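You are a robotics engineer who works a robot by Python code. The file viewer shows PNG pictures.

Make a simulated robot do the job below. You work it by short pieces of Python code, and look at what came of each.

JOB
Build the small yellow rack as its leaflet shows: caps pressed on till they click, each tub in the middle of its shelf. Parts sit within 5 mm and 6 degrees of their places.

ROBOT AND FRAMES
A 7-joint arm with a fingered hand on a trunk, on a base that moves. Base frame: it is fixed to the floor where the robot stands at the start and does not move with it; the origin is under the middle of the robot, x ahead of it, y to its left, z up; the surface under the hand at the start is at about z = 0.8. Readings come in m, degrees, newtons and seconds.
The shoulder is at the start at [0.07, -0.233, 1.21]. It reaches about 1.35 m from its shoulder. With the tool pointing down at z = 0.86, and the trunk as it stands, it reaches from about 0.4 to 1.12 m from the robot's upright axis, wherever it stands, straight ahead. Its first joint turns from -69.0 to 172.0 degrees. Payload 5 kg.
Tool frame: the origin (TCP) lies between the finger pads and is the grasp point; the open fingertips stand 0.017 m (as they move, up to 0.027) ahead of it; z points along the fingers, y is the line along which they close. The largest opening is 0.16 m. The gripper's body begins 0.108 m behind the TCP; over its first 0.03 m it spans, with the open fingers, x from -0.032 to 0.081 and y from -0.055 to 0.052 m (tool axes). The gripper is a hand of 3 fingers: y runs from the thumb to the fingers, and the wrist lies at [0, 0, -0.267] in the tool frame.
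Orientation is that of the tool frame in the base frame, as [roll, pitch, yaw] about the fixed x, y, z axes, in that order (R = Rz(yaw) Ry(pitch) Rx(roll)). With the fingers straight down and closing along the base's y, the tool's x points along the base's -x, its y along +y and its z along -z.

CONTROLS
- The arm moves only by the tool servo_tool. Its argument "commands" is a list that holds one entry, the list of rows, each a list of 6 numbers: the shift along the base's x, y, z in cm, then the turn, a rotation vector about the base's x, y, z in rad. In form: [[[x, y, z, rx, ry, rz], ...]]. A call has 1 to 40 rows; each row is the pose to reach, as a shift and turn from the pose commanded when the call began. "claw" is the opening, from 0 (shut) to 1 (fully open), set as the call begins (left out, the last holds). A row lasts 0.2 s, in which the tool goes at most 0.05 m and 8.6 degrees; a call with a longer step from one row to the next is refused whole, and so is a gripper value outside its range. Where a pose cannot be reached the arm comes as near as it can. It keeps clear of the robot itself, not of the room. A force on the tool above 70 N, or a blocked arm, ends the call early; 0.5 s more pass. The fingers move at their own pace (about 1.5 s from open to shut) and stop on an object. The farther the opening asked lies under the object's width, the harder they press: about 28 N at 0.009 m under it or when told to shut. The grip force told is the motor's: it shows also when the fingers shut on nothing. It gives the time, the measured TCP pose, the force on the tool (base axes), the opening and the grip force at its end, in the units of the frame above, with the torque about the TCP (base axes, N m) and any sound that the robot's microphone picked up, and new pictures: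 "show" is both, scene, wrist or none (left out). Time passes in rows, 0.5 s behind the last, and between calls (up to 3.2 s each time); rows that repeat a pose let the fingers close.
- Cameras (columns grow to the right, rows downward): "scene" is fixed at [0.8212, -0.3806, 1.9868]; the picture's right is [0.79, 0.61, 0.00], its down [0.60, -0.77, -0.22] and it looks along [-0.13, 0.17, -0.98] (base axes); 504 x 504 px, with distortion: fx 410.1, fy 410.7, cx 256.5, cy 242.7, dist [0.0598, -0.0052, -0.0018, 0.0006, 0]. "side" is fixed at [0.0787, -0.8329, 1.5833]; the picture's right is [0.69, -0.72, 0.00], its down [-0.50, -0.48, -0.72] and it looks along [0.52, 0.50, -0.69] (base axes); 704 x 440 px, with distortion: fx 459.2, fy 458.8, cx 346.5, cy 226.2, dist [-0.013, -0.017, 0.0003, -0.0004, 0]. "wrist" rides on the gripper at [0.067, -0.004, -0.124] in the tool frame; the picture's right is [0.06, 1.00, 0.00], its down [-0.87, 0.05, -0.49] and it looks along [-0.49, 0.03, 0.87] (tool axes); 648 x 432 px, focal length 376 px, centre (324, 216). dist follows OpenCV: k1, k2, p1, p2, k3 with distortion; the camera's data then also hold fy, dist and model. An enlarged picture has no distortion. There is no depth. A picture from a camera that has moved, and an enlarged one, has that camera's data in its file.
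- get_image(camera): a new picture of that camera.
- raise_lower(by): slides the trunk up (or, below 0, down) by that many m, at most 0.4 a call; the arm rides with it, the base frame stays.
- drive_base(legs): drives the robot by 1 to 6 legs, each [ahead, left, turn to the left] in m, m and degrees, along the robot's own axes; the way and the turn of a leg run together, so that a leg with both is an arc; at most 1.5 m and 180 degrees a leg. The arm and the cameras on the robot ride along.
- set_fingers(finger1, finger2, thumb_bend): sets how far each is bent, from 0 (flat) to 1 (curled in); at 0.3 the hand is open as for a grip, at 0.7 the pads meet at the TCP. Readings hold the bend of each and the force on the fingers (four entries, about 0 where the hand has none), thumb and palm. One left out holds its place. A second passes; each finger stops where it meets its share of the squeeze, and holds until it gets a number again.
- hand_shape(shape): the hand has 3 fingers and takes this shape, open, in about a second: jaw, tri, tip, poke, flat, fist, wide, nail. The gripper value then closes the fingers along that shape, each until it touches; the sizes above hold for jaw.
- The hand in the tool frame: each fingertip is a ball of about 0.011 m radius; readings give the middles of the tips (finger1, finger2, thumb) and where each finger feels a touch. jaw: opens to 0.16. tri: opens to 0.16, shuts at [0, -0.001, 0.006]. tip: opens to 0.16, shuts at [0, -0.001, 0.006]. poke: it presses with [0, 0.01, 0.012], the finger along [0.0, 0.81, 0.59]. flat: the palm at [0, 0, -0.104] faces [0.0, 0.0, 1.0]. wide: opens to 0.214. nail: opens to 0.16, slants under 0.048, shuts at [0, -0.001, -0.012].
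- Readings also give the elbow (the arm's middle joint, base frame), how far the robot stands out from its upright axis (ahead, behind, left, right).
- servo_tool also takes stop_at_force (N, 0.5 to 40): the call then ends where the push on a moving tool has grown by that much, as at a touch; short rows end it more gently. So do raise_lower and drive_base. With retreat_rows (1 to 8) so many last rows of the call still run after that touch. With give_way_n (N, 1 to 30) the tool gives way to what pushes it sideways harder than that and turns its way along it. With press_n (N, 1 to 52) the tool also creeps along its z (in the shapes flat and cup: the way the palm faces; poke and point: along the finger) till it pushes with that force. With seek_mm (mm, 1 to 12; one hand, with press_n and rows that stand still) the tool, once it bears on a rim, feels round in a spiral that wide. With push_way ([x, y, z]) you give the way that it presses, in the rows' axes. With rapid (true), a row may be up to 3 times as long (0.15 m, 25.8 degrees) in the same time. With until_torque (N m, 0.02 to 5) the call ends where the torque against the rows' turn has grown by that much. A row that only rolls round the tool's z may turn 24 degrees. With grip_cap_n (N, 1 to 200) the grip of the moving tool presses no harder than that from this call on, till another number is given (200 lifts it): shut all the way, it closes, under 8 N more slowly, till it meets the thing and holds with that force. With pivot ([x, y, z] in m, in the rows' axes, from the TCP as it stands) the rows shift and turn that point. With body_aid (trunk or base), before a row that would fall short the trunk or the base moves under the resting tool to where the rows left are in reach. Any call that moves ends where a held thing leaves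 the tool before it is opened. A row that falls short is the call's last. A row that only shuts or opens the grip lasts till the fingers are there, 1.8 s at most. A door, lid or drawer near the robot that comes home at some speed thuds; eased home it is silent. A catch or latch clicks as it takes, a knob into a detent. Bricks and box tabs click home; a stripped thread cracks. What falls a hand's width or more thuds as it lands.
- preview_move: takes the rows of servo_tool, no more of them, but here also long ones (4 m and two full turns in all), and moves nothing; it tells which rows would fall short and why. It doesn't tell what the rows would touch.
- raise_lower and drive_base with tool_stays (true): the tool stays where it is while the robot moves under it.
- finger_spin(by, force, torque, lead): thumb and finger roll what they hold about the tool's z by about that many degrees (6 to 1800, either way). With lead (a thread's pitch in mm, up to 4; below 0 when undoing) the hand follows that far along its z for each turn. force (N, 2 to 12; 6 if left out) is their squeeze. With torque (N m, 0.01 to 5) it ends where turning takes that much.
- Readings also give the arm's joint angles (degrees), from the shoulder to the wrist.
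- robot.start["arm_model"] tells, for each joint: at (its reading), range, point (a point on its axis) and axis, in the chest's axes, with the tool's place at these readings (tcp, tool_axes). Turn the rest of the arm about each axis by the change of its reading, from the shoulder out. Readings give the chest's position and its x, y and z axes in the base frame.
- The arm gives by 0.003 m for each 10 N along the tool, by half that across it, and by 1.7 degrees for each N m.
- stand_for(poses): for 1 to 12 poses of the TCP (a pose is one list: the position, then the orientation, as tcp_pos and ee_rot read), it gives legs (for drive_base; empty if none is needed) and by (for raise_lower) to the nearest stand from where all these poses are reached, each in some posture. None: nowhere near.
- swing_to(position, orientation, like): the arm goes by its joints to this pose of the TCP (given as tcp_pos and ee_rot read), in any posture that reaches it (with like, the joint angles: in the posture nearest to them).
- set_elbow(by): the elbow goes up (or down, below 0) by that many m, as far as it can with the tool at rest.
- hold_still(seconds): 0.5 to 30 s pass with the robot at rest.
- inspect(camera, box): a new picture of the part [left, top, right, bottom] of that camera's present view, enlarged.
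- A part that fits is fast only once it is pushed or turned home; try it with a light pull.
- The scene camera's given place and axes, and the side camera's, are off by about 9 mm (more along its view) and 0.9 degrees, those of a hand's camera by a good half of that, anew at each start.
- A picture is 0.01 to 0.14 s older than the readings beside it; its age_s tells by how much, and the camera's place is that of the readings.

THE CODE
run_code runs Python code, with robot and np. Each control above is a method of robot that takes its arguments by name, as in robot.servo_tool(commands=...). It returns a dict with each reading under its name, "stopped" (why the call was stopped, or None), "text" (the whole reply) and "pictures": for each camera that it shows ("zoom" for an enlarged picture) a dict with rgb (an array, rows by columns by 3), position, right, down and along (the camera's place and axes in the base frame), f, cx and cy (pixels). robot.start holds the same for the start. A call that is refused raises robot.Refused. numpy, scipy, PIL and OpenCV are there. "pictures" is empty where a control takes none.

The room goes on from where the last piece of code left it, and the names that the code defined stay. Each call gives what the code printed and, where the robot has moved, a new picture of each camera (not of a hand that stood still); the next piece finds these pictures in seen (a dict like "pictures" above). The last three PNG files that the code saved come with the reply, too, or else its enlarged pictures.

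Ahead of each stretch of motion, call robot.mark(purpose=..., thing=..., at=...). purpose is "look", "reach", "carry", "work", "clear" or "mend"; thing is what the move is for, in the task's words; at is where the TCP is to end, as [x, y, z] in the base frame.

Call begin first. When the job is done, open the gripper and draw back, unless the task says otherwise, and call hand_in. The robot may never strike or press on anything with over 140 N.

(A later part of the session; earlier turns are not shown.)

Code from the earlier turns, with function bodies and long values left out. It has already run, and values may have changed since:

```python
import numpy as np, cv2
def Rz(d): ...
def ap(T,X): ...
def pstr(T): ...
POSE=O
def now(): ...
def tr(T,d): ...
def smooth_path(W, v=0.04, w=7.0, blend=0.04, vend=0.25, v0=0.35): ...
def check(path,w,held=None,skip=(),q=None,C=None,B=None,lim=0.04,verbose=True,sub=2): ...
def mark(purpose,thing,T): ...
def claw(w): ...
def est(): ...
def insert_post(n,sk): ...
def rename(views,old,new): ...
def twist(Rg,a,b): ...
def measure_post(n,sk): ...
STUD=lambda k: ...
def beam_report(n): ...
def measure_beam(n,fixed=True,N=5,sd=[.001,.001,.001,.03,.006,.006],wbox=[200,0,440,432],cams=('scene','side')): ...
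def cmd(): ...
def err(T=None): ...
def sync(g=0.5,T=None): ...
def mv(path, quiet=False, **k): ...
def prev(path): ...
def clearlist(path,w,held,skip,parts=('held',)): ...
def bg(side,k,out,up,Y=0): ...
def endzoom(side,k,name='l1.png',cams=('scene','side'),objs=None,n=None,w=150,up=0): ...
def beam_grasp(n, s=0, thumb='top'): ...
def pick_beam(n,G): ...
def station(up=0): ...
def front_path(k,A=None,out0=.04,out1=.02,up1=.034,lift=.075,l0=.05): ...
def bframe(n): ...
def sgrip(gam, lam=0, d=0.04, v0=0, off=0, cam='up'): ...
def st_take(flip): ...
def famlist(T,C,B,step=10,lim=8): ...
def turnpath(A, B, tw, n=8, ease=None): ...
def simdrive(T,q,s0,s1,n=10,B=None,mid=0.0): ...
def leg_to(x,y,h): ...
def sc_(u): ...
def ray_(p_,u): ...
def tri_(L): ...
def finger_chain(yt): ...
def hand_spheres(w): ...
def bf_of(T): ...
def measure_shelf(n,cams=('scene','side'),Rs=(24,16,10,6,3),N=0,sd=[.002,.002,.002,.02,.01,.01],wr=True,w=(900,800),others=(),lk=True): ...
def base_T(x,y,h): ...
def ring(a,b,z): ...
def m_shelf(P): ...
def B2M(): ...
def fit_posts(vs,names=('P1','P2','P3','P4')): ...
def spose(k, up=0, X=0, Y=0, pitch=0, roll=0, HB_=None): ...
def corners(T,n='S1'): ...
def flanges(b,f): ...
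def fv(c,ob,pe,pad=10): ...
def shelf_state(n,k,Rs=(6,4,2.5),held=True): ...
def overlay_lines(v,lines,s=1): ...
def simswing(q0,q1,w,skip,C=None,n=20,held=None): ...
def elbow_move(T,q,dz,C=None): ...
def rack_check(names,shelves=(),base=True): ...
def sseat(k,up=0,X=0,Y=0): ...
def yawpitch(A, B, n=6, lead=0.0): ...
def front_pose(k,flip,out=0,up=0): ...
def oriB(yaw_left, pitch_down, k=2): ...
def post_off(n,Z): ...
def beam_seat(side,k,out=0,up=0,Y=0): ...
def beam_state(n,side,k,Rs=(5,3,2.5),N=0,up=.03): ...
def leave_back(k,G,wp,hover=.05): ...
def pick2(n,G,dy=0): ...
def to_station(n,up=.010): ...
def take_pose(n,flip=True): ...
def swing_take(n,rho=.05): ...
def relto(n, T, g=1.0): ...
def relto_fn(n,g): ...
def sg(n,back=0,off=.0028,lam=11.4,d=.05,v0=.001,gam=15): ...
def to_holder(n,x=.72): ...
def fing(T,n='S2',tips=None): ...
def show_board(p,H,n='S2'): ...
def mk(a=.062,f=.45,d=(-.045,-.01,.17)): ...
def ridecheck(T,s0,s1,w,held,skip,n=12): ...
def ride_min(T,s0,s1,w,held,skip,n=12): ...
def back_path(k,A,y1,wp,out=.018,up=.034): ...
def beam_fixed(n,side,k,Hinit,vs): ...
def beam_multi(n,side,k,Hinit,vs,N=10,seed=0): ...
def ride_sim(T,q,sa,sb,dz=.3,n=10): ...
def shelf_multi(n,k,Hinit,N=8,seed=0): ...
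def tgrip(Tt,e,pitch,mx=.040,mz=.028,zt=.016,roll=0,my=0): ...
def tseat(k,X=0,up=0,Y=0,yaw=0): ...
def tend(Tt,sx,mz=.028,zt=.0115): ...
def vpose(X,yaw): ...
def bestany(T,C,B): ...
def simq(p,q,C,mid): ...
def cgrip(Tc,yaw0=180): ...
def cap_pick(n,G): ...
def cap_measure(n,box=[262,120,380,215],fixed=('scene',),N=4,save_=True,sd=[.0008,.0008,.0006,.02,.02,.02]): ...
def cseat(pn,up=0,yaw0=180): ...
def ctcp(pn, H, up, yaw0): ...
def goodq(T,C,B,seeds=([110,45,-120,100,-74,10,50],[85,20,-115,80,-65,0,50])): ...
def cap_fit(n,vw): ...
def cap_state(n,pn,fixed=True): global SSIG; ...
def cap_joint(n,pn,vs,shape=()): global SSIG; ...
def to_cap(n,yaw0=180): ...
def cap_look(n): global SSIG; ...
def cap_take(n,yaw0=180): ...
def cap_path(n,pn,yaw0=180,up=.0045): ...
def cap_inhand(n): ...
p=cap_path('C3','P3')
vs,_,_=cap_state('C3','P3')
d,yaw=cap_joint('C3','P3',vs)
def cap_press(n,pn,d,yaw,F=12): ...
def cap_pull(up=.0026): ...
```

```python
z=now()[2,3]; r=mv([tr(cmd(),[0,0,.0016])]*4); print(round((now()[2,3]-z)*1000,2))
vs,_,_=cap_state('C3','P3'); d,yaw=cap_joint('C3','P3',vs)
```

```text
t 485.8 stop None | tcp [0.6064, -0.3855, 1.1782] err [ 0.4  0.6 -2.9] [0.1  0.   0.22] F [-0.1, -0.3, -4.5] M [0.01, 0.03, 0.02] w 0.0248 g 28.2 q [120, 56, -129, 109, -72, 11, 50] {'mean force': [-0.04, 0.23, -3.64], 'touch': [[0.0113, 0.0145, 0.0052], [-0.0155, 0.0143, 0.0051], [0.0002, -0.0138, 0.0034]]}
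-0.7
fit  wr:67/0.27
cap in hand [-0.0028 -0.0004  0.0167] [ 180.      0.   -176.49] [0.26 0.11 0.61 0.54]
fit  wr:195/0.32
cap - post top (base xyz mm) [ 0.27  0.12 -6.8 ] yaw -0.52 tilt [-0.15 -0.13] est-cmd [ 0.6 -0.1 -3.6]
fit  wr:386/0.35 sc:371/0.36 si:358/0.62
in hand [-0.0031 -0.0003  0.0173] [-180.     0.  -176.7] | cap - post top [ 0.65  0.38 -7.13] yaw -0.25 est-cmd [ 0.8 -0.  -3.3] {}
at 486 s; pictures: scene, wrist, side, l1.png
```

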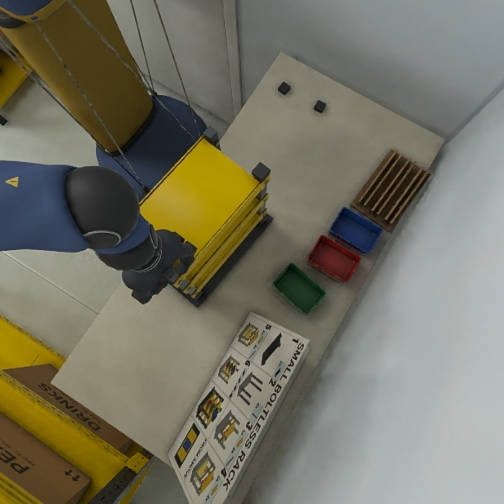

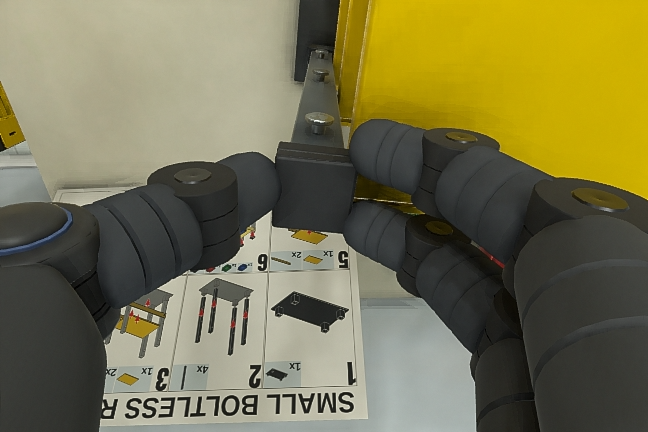

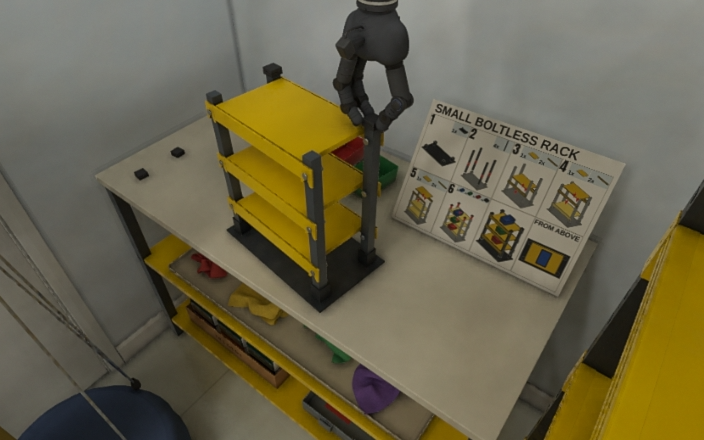

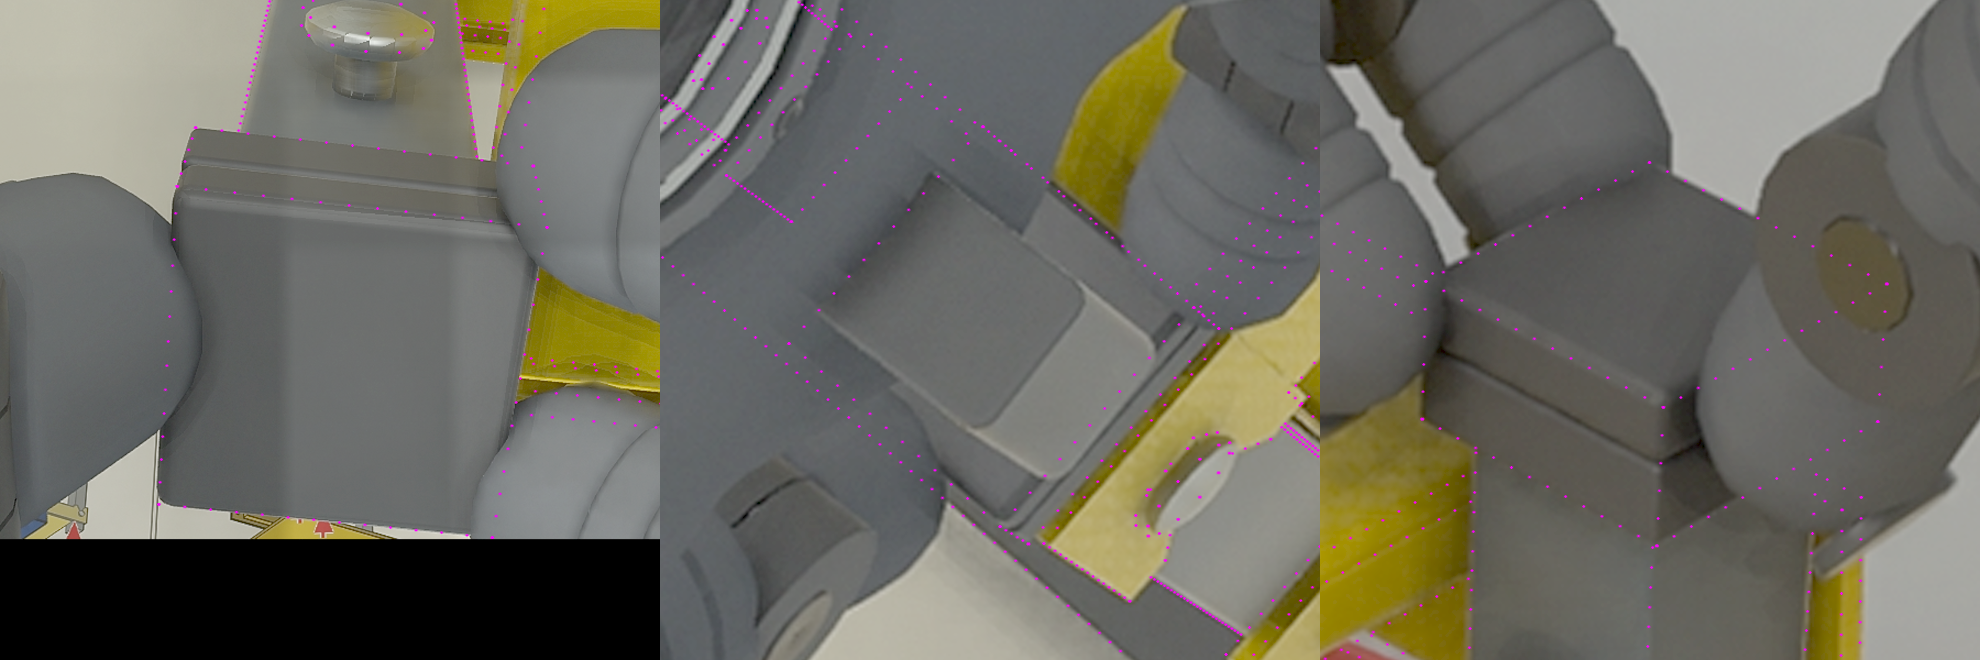

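```python
POSE['C3'][1]=cseat('P3',-.008)
p0,p1,G=to_cap('C2')
print(len(p0),len(p1),pstr(G))
o=check(p0[1:]+p1,.04,skip=('C3',))
prev(p0+p1)
# later placements
for pn in('P1','P2'):
    T=ctcp(pn,POSE['hC3'][1],-.008,180); print(pn,pstr(T))
```

```text
4 23 [0.539  0.2999 0.8184] [-180.      0.   -169.94]
rows 26 ikbad [] margin 6 q7 49.0 88.0 qend [  80.   -9. -118.   74.  -63.   -3.   77.] {'finger': '39mm P3@0', 'tip': '13mm P3@0'}
preview: every row is in reach
P1 [ 0.4649 -0.3816  1.1769] [-180.      0.   -178.26]
P2 [ 0.4726 -0.1021  1.1771] [ 180.      0.   -179.08]
at 486 s; pictures: scene, wrist, side
```

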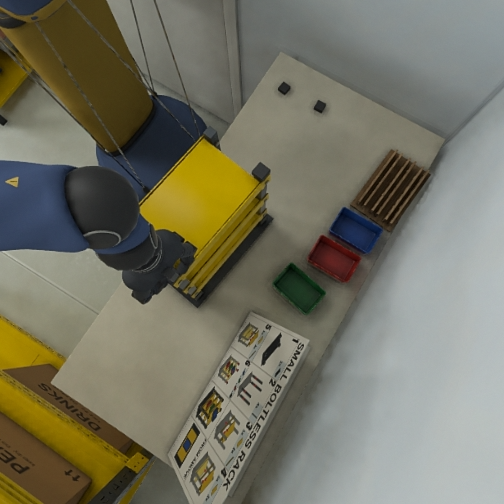

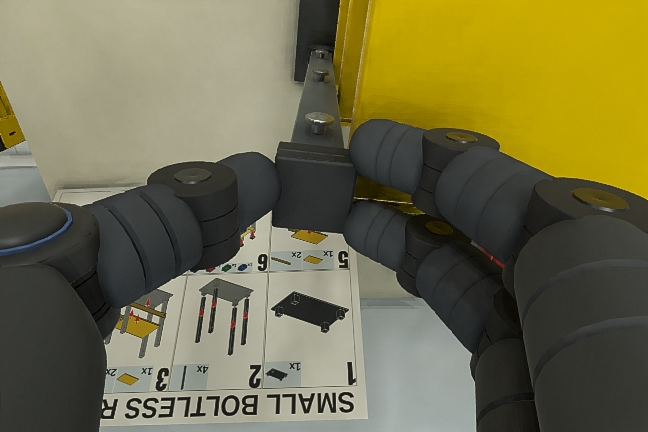

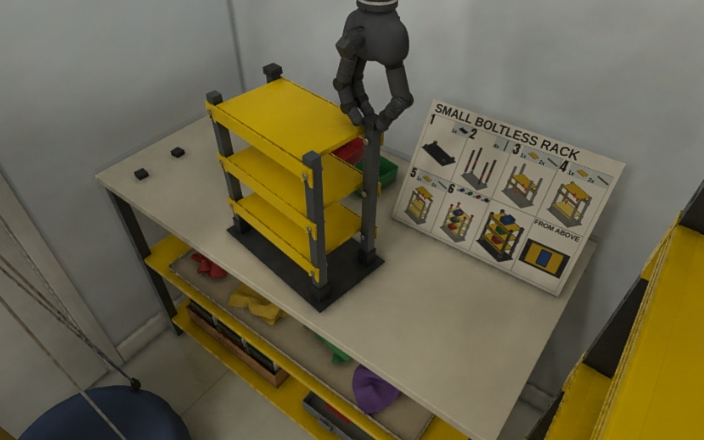

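```python
mark('clear','cap',p0[-1]); r=mv(p0,claw=claw(.040))
mark('reach','cap',G); r=mv(p1+[p1[-1]])
cap_look('C2')
```

```text
t 488.7 stop None | tcp [0.6052, -0.3851, 1.2076] err [-0.8  1.  -1.5] [ 0.   -0.1   0.22] F [-0.8, -0.7, 0.6] M [-0.01, 0.01, -0.01] w 0.0404 g 0.2 q [122, 56, -128, 109, -75, 12, 50] {}
t 494.7 stop None | tcp [0.5355, 0.3018, 0.8385] err [-3.5  1.9 -1.9] [ 0.21 -0.06  0.04] F [0.4, 0.3, -0.1] M [0.02, -0.03, 0.01] w 0.0405 g 0.0 q [84, -10, -124, 77, -57, 1, 82] {}
fit  wr:73/0.40 sc:53/0.21 si:66/0.18
[0.5393 0.2991 0.8004] [0.   0.   9.85] moved [0.0001 0.0001 0.    ] [ 0.    0.   -0.21] est-cmd [-2.3  1.4 -3.7]
at 495 s; pictures: scene, wrist, side, l1.png
```

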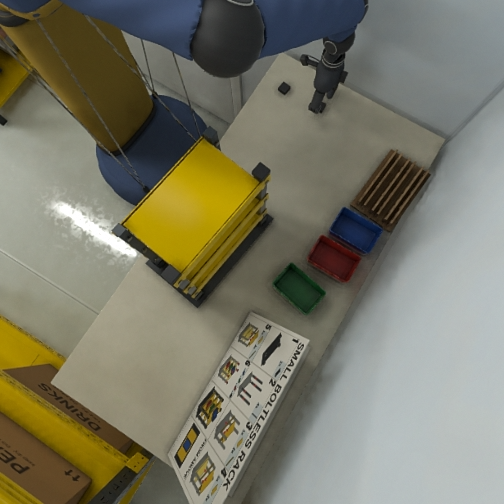

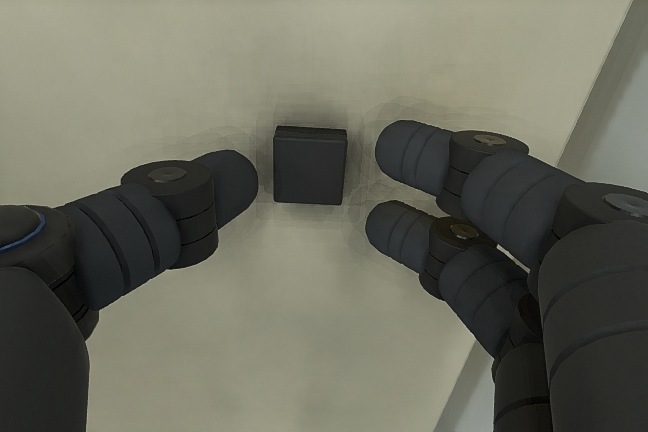

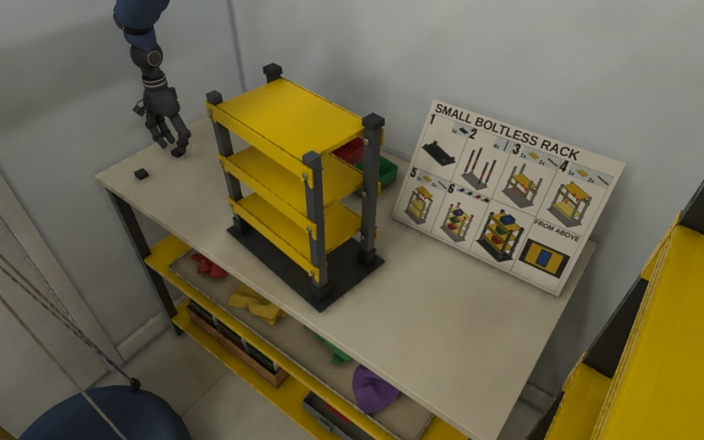

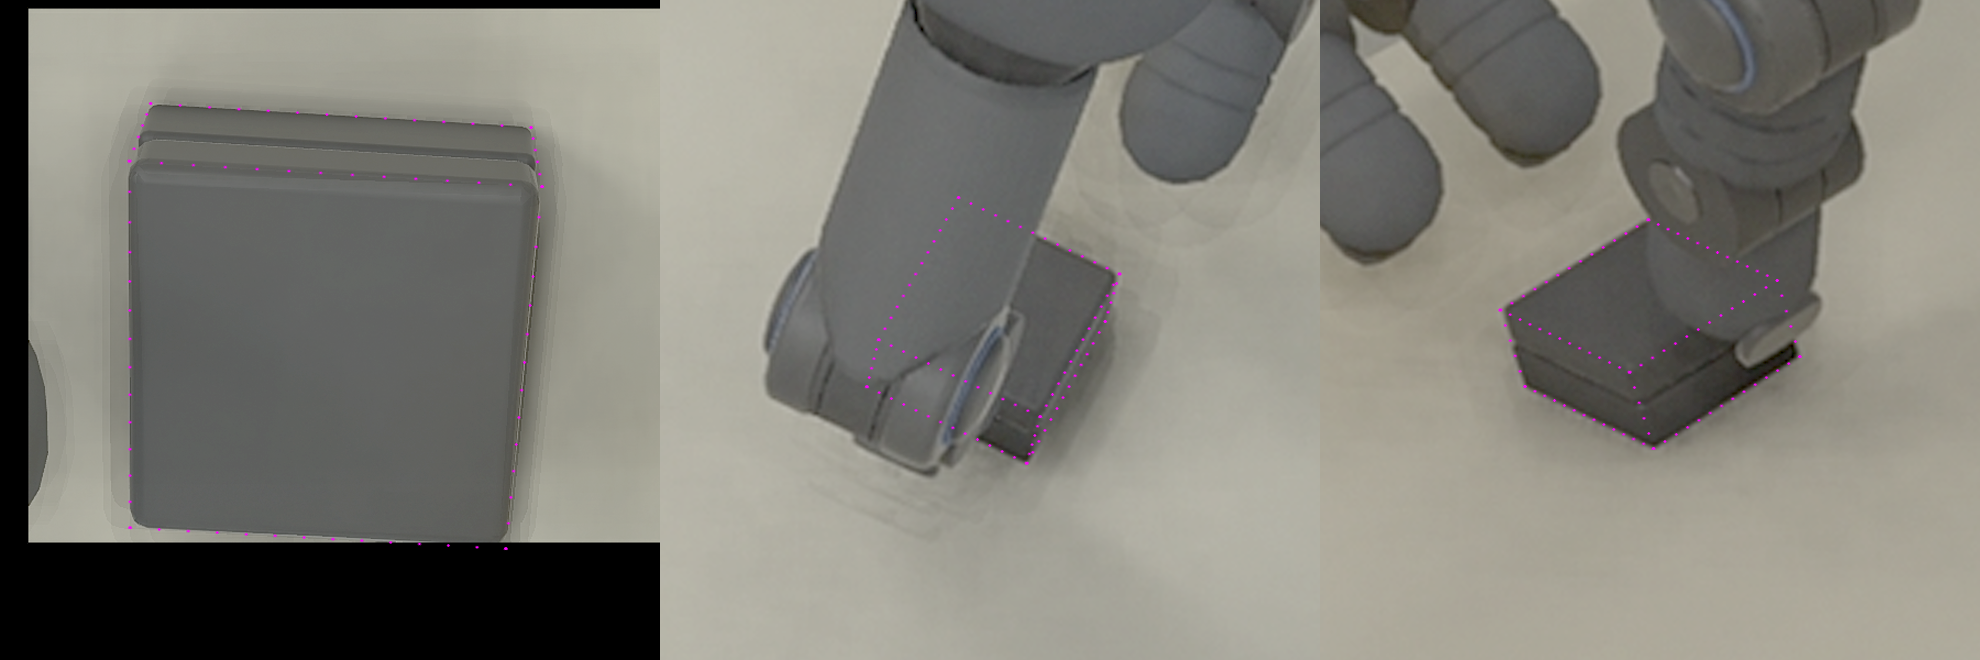

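```python
def cap_take(n,yaw0=180,k=.15):
    G=cgrip(POSE[n][1],yaw0); off=est()[:3,3]-cmd()[:3,3]; T1=tr(G,[-k*off[0],-k*off[1],.0005])
    p=smooth_path([cmd(),T1],v=.008,v0=.5,vend=.2)
    r=mv(p); print(r['finger forces'],r.get('touch'))
    if r['stopped'] or r['wrist_force'][2]>12: return False
    r=mv([T1]*4,claw=0); print(r['finger forces'],r['fingertips'])
    cap_inhand(n)
    return r['width']>.023
print(cap_take('C2'))
```

```text
t 496.0 stop None | tcp [0.5397, 0.302, 0.8186] err [ 0.2  2.3 -0.3] [ 0.21 -0.06  0.35] F [0.9, -0.2, 3.4] M [-0.1, -0.05, 0.04] w 0.0406 g 0.1 q [79, -9, -119, 74, -61, -3, 77] {'touch': [None, None, [0.0003, -0.0353, 0.0175]]}
[0.1, 0.0, 0.0, 0.0, 3.3, 0.1] [None, None, [0.0003, -0.0353, 0.0175]]
t 497.3 stop None | tcp [0.5394, 0.3023, 0.8185] err [-0.1  2.6 -0.4] [ 0.21 -0.06  0.35] F [0.3, 0.5, 2.2] M [0.03, 0.03, 0.0] w 0.0255 g 27.9 q [79, -9, -119, 74, -61, -3, 77] {'mean force': [0.03, -0.48, 3.09], 'touch': [[0.0151, 0.0149, 0.0081], [-0.013, 0.0156, 0.0064], [0.0, -0.014, 0.0036]]}
[12.1, 10.4, 0.0, 0.0, 20.7, 0.1] [[0.015, 0.0214, 0.0061], [-0.0158, 0.0224, 0.0062], [-0.0004, -0.0225, 0.0038]]
[(47, np.float64(1.1)), (43, np.float64(1.1)), (36, np.float64(2.9)), (35, np.float64(-3.4)), (33, np.float64(-1.7)), (33, np.float64(-0.1)), (33, np.float64(3.5)), (29, np.float64(-1.1)), (16, np.float64(-4.0))]
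fit  wr:73/0.49
cap in hand [0.001  0.0001 0.0172] [180.     0.   178.28] [0.13 0.06 0.31 0.32]
True
at 497 s; pictures: scene, wrist, side, l1.png
```

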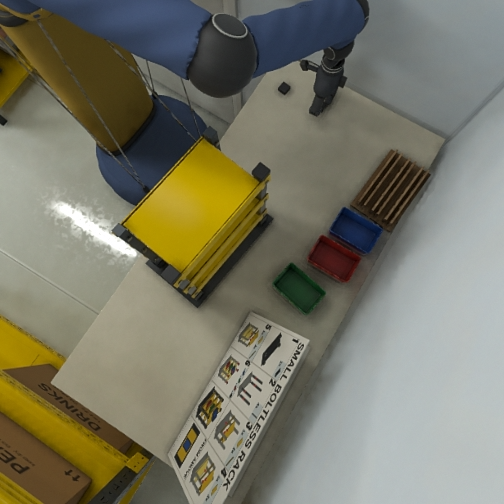

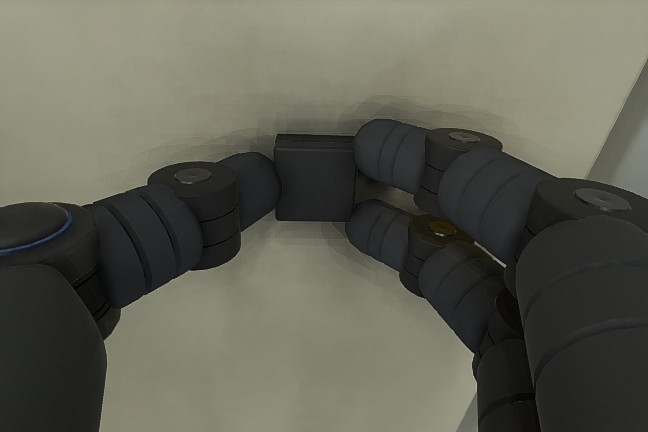

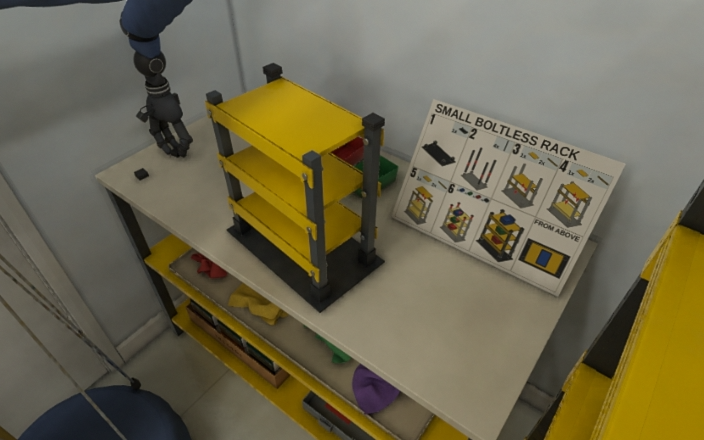

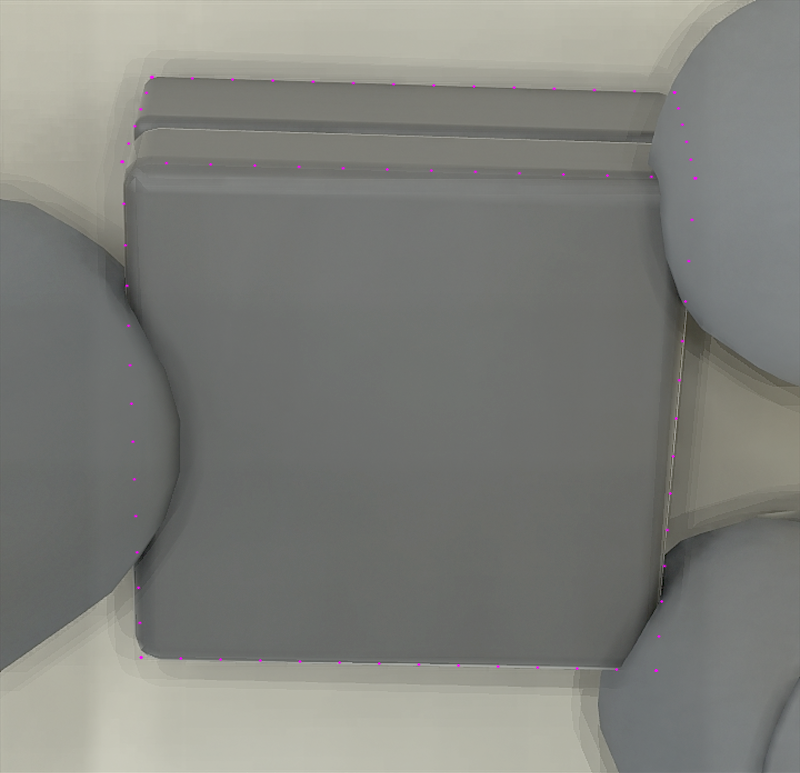

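```python
p=cap_path('C2','P1'); print(len(p),pstr(p[-1]))
import types
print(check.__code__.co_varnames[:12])
try:
    o=check(p,.028,skip=('C2',))
except Exception as e: print(e)
prev(p)
```

```text
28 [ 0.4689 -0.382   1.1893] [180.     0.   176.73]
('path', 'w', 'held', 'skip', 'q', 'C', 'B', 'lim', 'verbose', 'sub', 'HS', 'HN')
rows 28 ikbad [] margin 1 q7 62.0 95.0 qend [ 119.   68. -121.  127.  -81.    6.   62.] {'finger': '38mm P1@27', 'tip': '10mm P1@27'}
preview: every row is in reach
at 497 s; pictures: scene, wrist, side
```

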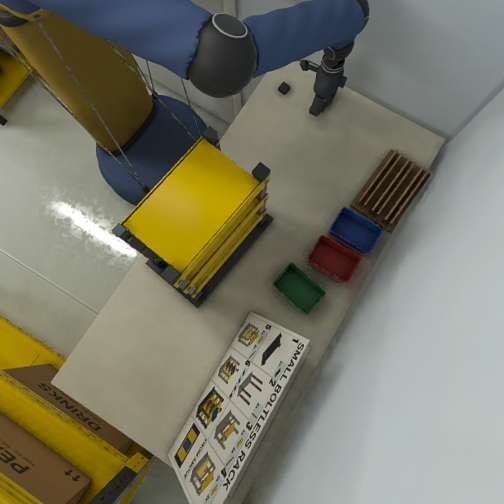

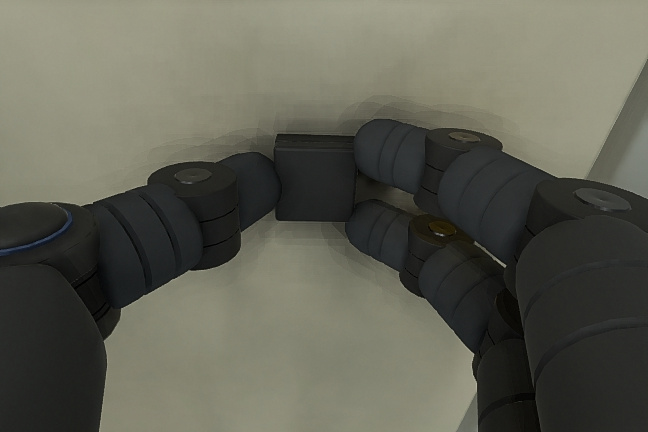

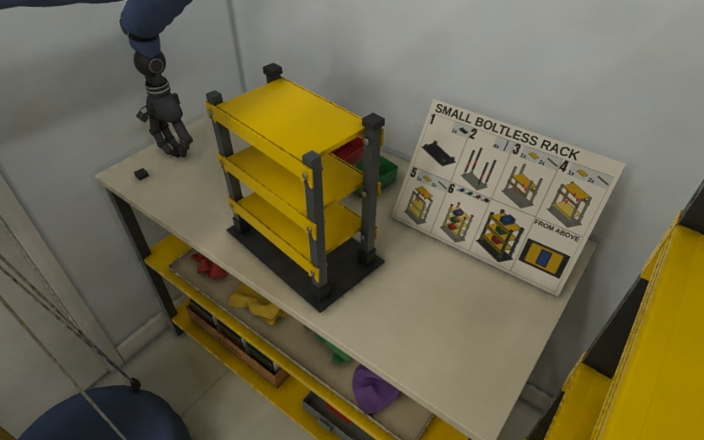

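```python
print(type(o), len(o) if hasattr(o,'__len__') else '')
try:
    for a in o: print(type(a), np.shape(a) if not isinstance(a,dict) else a)
except Exception as e: print(e)
print([j['range'] for j in robot.start['arm_model']['joints']] if 'joints' in robot.start['arm_model'] else robot.start['arm_model'])
```

```text
<class 'numpy.ndarray'> 28
<class 'numpy.ndarray'> (7,)
<class 'numpy.ndarray'> (7,)
<class 'numpy.ndarray'> (7,)
<class 'numpy.ndarray'> (7,)
<class 'numpy.ndarray'> (7,)
<class 'numpy.ndarray'> (7,)
<class 'numpy.ndarray'> (7,)
<class 'numpy.ndarray'> (7,)
<class 'numpy.ndarray'> (7,)
<class 'numpy.ndarray'> (7,)
<class 'numpy.ndarray'> (7,)
<class 'numpy.ndarray'> (7,)
<class 'numpy.ndarray'> (7,)
<class 'numpy.ndarray'> (7,)
<class 'numpy.ndarray'> (7,)
<class 'numpy.ndarray'> (7,)
<class 'numpy.ndarray'> (7,)
<class 'numpy.ndarray'> (7,)
<class 'numpy.ndarray'> (7,)
<class 'numpy.ndarray'> (7,)
<class 'numpy.ndarray'> (7,)
<class 'numpy.ndarray'> (7,)
<class 'numpy.ndarray'> (7,)
<class 'numpy.ndarray'> (7,)
<class 'numpy.ndarray'> (7,)
<class 'numpy.ndarray'> (7,)
<class 'numpy.ndarray'> (7,)
<class 'numpy.ndarray'> (7,)
{'at': [114.76, -6.65, -87.49, 102.92, -83.71, 23.64, 111.43], 'range': [[-66.0, 170.0], [-23.0, 147.0], [-147.0, 147.0], [2.0, 144.0], [-84.0, 84.0], [-115.0, 115.0], [-172.0, 172.0]], 'point': [[0.0649, -0.1447, 0.0009], [0.0649, -0.2327, 0.0009], [0.2166, -0.2131, 0.0716], [0.5658, -0.1301, 0.2363], [0.4614, 0.2818, 0.2078], [0.4972, 0.2956, 0.1218], [0.4976, 0.2955, 0.0668]], 'axis': [[0.0, -1.0, 0.0004], [0.4226, -0.0004, -0.9063], [0.9002, 0.1161, 0.4197], [-0.4176, -0.0432, 0.9076], [0.8498, 0.335, 0.407], [-0.3655, 0.9308, -0.0031], [0.0072, -0.0005, -1.0]], 'slides': [False, False, False, False, False, False, False], 'tcp':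 [0.4991, 0.2954, -0.145], 'tool_axes': [[-1.0, 0.0, -0.0072], [0.0, 1.0, -0.0005], [0.0072, -0.0005, -1.0]]}
at 497 s; pictures: none, as the robot has not moved
```

```python
print(np.round(o).astype(int))
# would a slight lean of the posture (tool yaw) give more room at the end?
for yaw0 in (180,90,270):
    pp=cap_path('C2','P1',yaw0); oo=check(pp,.028,skip=('C2',))
```

```text
[[  80   -8 -117   74  -62   -3   77]
 [  81   -6 -115   78  -65   -4   78]
 [  84   -3 -113   83  -67   -4   81]
 [  86    0 -112   89  -68   -3   83]
 [  89    3 -110   93  -70   -2   86]
 [  92    5 -109   98  -71   -1   88]
 [  95    8 -109  102  -71    1   90]
 [  98   11 -108  106  -72    3   92]
 [ 101   14 -108  110  -72    5   93]
 [ 104   18 -108  113  -72    7   94]
 [ 108   21 -108  116  -72   10   95]
 [ 111   24 -108  119  -73   13   95]
 [ 114   28 -109  121  -73   14   94]
 [ 115   33 -111  124  -73   14   92]
 [ 117   37 -113  126  -73   13   90]
 [ 118   42 -115  128  -74   13   87]
 [ 120   47 -116  129  -75   13   83]
 [ 121   52 -118  129  -76   13   79]
 [ 123   57 -119  129  -78   12   74]
 [ 124   61 -121  129  -80   12   70]
 [ 125   65 -122  128  -82   11   66]
 [ 124   67 -122  127  -82   10   63]
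 [ 123   68 -122  127  -82    9   62]
 [ 122   68 -122  127  -82    8   62]
 [ 121   68 -122  127  -81    7   62]
 [ 120   68 -121  127  -81    7   62]
 [ 120   68 -121  127  -81    7   62]
 [ 119   68 -121  127  -81    6   62]]
rows 28 ikbad [] margin 1 q7 62.0 95.0 qend [ 119.   68. -121.  127.  -81.    6.   62.] {'finger': '38mm P1@27', 'tip': '10mm P1@27'}
rows 29 ikbad [] margin 0 q7 77.0 161.0 qend [ 118.   69. -119.  127.  -82.    6.  152.] {'finger': '38mm P1@28', 'tip': '10mm P1@28'}
rows 28 ikbad [] margin 2 q7 -28.0 77.0 qend [ 120.   68. -121.  127.  -81.    6.  -28.] {'finger': '38mm P1@27', 'tip': '10mm P1@27'}
at 497 s; pictures: none, as the robot has not moved
```

```python
mark('carry','cap',ctcp('P1',POSE['hC2'][1],-.008,180))
r=mv(p+[p[-1]])
vs,_,_=cap_state('C2','P1')
d,yaw=cap_joint('C2','P1',vs)
```

```text
t 503.8 stop None | tcp [0.4684, -0.3807, 1.1886] err [-0.5  1.3 -0.7] [-0.3   0.02  0.07] F [0.2, -0.6, 0.0] M [0.01, 0.04, 0.01] w 0.0255 g 28.0 q [125, 66, -128, 128, -78, 7, 64] {'touch': [[0.0152, 0.0139, 0.0056], [-0.0136, 0.0147, 0.0052], [0.0004, -0.0134, 0.0042]]}
fit  wr:74/0.35
cap in hand [ 0.0009 -0.      0.0168] [180.     0.   177.75] [0.24 0.11 0.57 0.57]
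fit  wr:150/0.31
cap - post top (base xyz mm) [0.91 0.24 2.9 ] yaw 0.54 tilt [-0.03  0.25] est-cmd [ 0.8  0.4 -2.1]
fit  wr:324/0.29 sc:458/0.57 si:529/0.63
in hand [ 0.0009 -0.0002  0.0169] [180.     0.   177.82] | cap - post top [ 1.09 -0.06  2.31] yaw 0.47 est-cmd [ 1.   0.3 -2.5] {}
at 504 s; pictures: scene, wrist, side, l1.png
```

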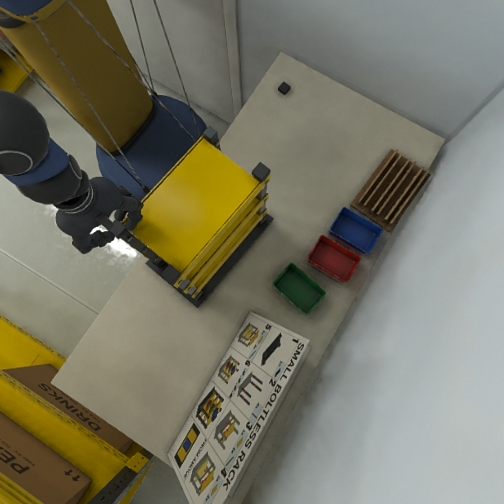

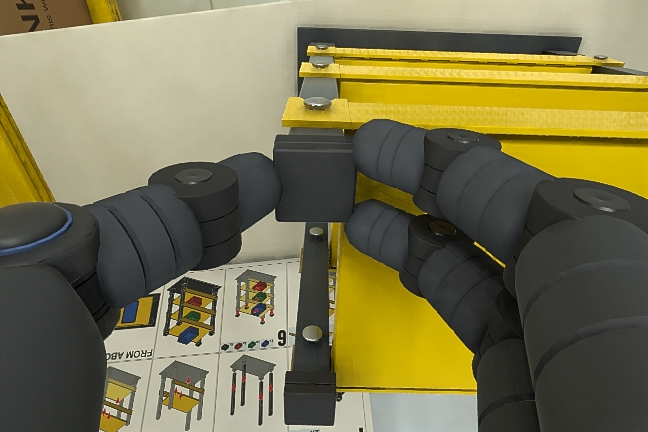

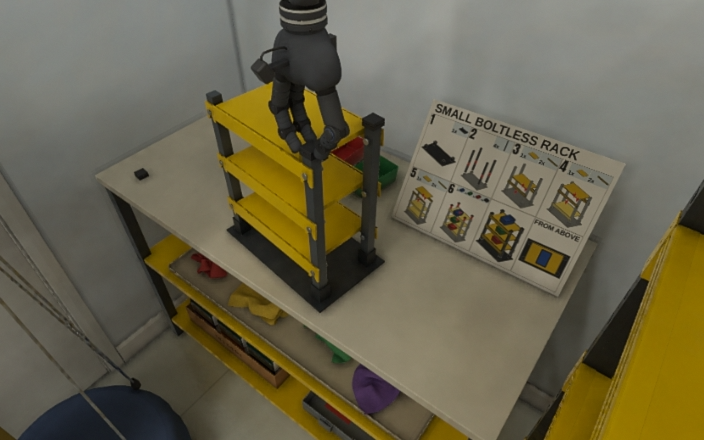

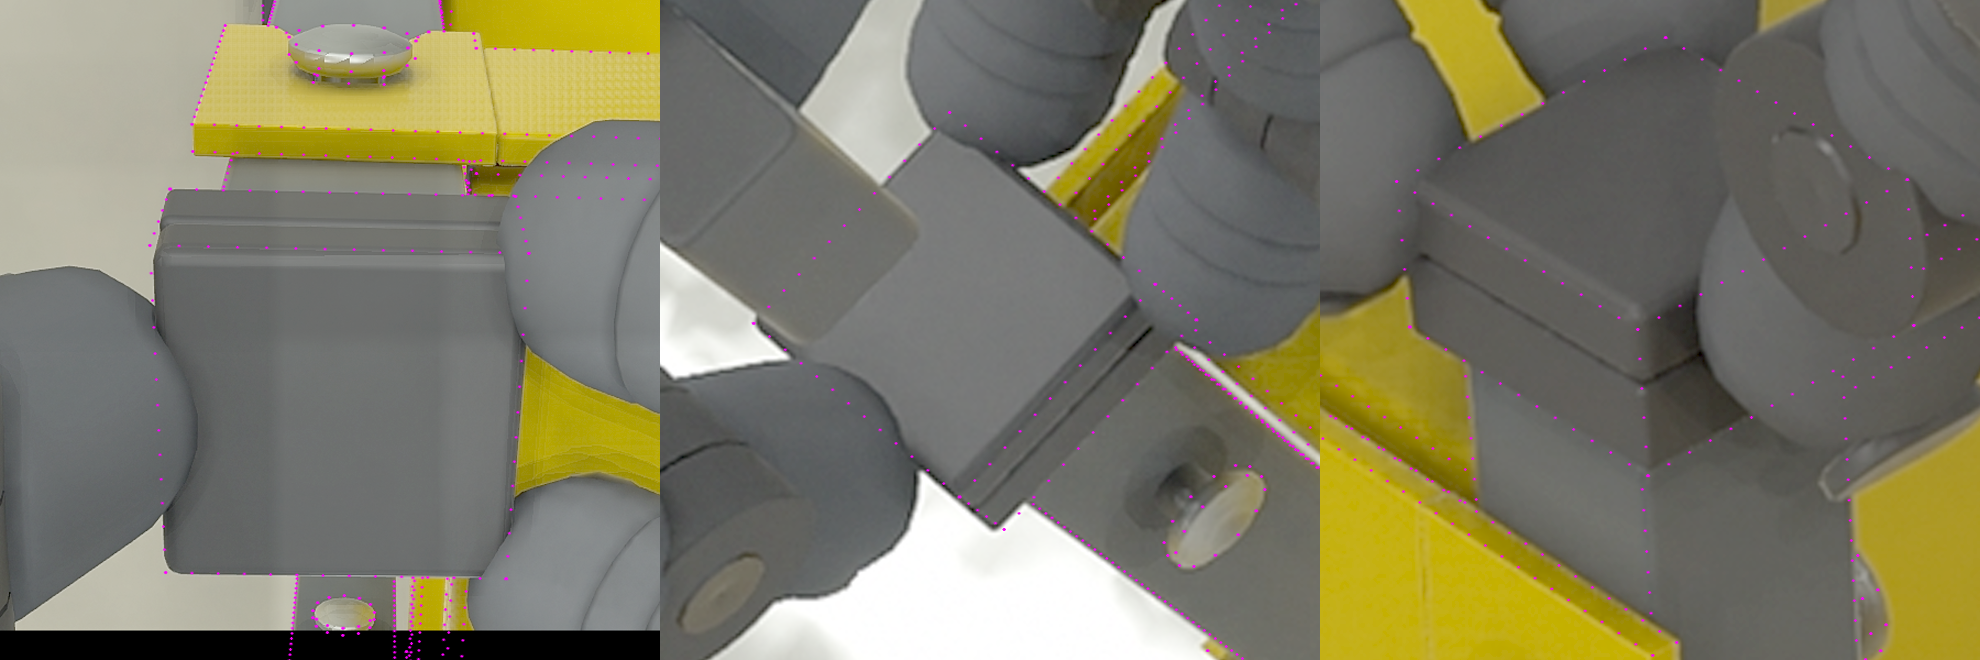

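```python
d[0]=.0009
r,Bc=cap_press('C2','P1',d,yaw)
if r.get('heard')=='snap' and not r['stopped'] and r['wrist_force'][2]<12:
    # light pull: 5.3 mm over the pressing aim gave 3.6 N on the last cap
    z=now()[2,3]; Fz=r['wrist_force'][2]; up=(Fz+4.0)*.00053
    print('up',up)
```

```text
t 506.1 stop None | tcp [0.4676, -0.3813, 1.1778] err [-0.4  0.6  2. ] [-0.    0.    0.04] F [1.7, 0.4, 10.0] M [0.01, -0.03, 0.0] w 0.0249 g 27.6 q [124, 66, -128, 128, -77, 6, 64] {'touch': [[0.0159, 0.0124, 0.005], [-0.0135, 0.0136, 0.0059], [0.0003, -0.0139, 0.0035]], 'heard': 'snap'}
time_s: 506.1
tcp_pos: [0.4676, -0.3813, 1.1778]
ee_rot: [-180.0, 0.0, 176.3]
wrist_force: [1.7, 0.4, 10.0]
torque: [0.01, -0.03, 0.0]
width: 0.0249
grip_force: 27.6
shape: jaw
bend: [0.65, 0.65, 0.64]
finger forces: [13.1, 13.7, 0.0, 0.0, 26.7, 0.0]
fingertips: [[0.0149, 0.0209, 0.0054], [-0.0158, 
went down 10.8 expected 10.31
up 0.0074199999999999995
at 506 s; pictures: scene, wrist, side
```

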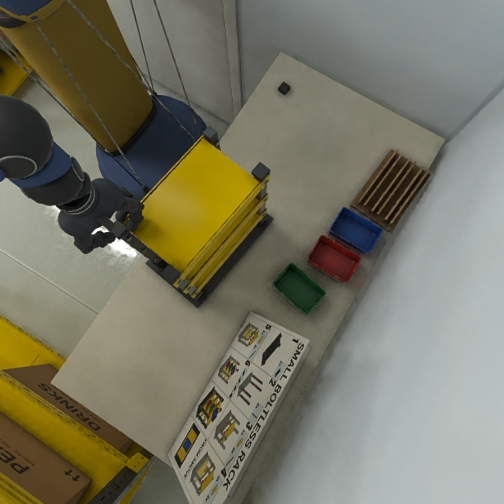

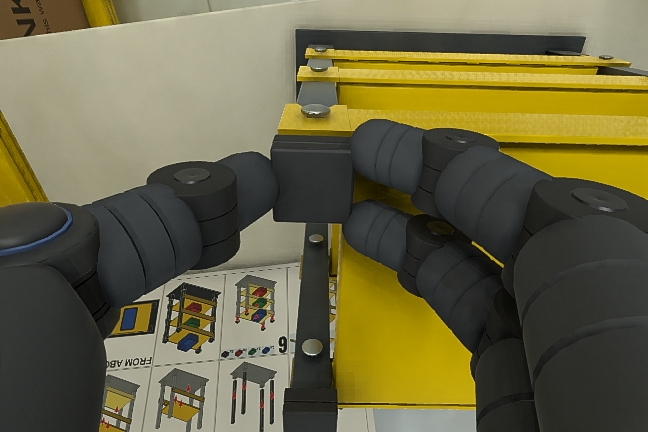

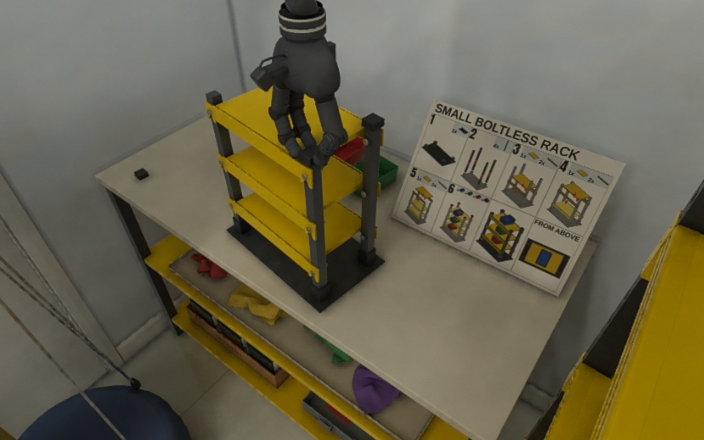

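```python
A=cmd(); z=now()[2,3]; r=mv([tr(A,[0,0,.004])]+[tr(A,[0,0,.0058])]*4); print(round((now()[2,3]-z)*1000,2))
vs,_,_=cap_state('C2','P1'); d,yaw=cap_joint('C2','P1',vs)
```

```text
t 507.1 stop None | tcp [0.4675, -0.3805, 1.1792] err [-0.5  1.4 -2.4] [-0.09  0.11  0.04] F [-0.5, 0.4, -4.1] M [0.02, -0.01, -0.01] w 0.0247 g 27.7 q [124, 66, -129, 128, -77, 6, 64] {'mean force': [0.14, 0.72, -3.52], 'touch': [[0.015, 0.0128, 0.0065], [-0.0126, 0.0135, 0.0066], [-0.0001, -0.0148, 0.0041]]}
1.4
fit  wr:73/0.20
cap in hand [ 0.0008 -0.001   0.0175] [180.     0.   178.57] [0.23 0.11 0.53 0.54]
fit  wr:131/0.30
cap - post top (base xyz mm) [ 0.28 -0.18 -6.92] yaw -0.76 tilt [0.21 0.22] est-cmd [ 1.1  0.9 -3.5]
fit  wr:290/0.28 sc:381/0.65 si:294/1.14
in hand [ 0.0007 -0.001   0.0178] [180.     0.   178.81] | cap - post top [ 0.68 -0.3  -7.56] yaw -0.94 est-cmd [ 1.4  0.8 -3.8] {}
at 507 s; pictures: scene, wrist, side, l1.png
```

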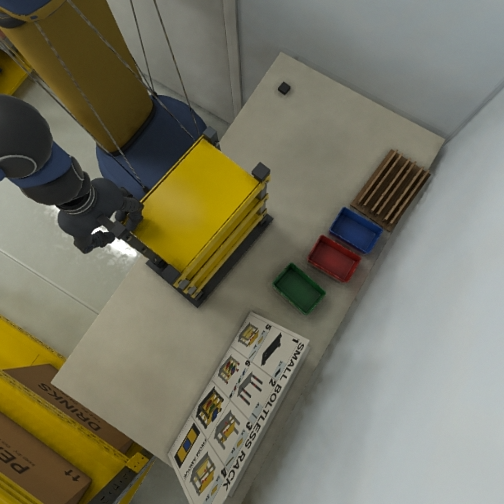

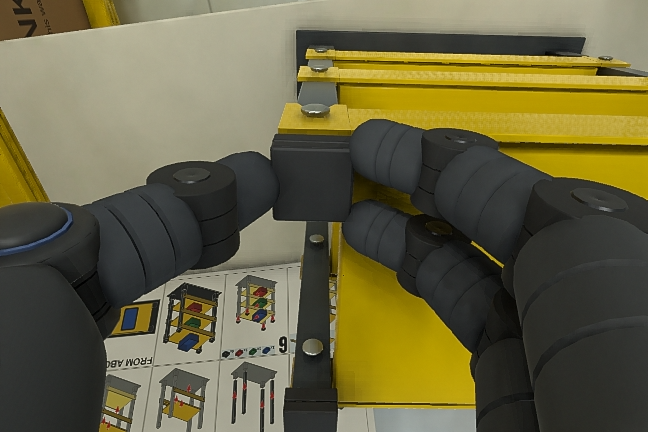

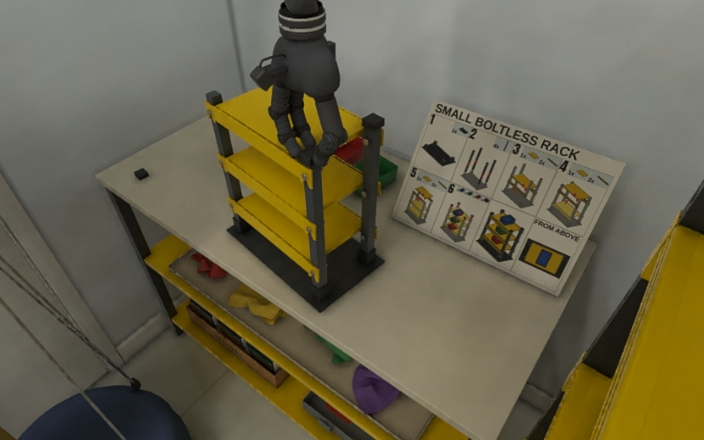

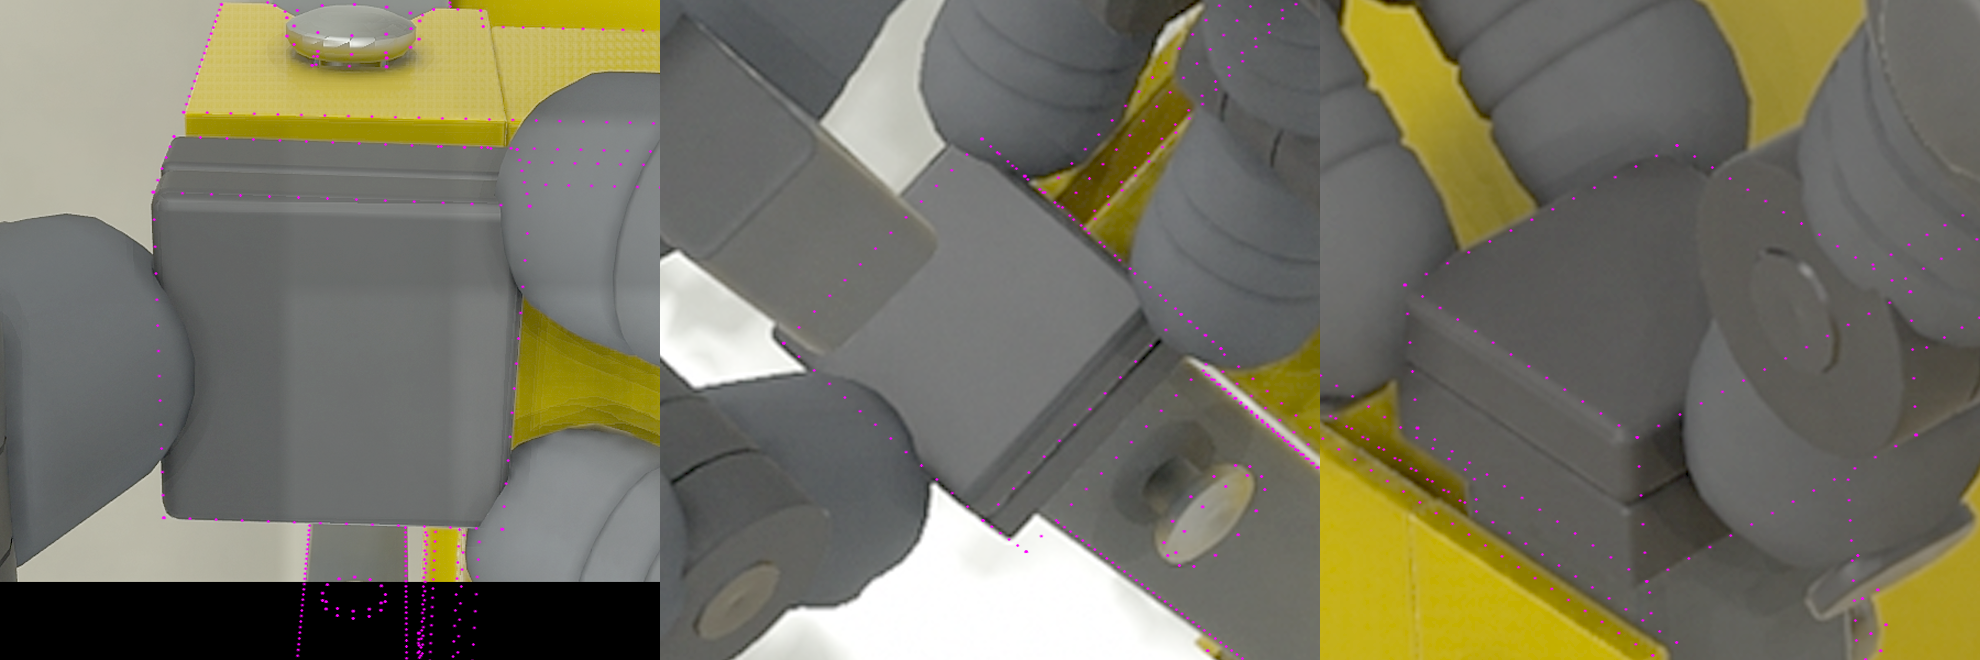

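```python
POSE['C2'][1]=cseat('P1',-.008)
p0,p1,G=to_cap('C1')
print(len(p0),len(p1),pstr(G))
o=check(p0[1:]+p1,.04,skip=('C2',)); print(np.round(o[::3]).astype(int))
prev(p0+p1)
```

```text
4 22 [0.413  0.2813 0.8184] [180.     0.   179.09]
rows 25 ikbad [] margin 2 q7 63.0 112.0 qend [  80.   -7. -119.   90.  -63.  -11.  101.] {'tip': '13mm P1@0', 'finger': '40mm P1@0'}
[[ 124   66 -127  127  -78    7   63]
 [ 125   65 -122  128  -82   11   66]
 [ 121   52 -118  133  -76   12   84]
 [ 118   37 -113  132  -71   13   99]
 [ 114   22 -111  128  -68   11  109]
 [ 106   11 -114  120  -65    3  112]
 [  97    0 -116  109  -64   -2  111]
 [  86   -7 -118   96  -63   -7  106]
 [  80   -7 -119   90  -63  -11  101]]
preview: every row is in reach
at 507 s; pictures: scene, wrist, side
```

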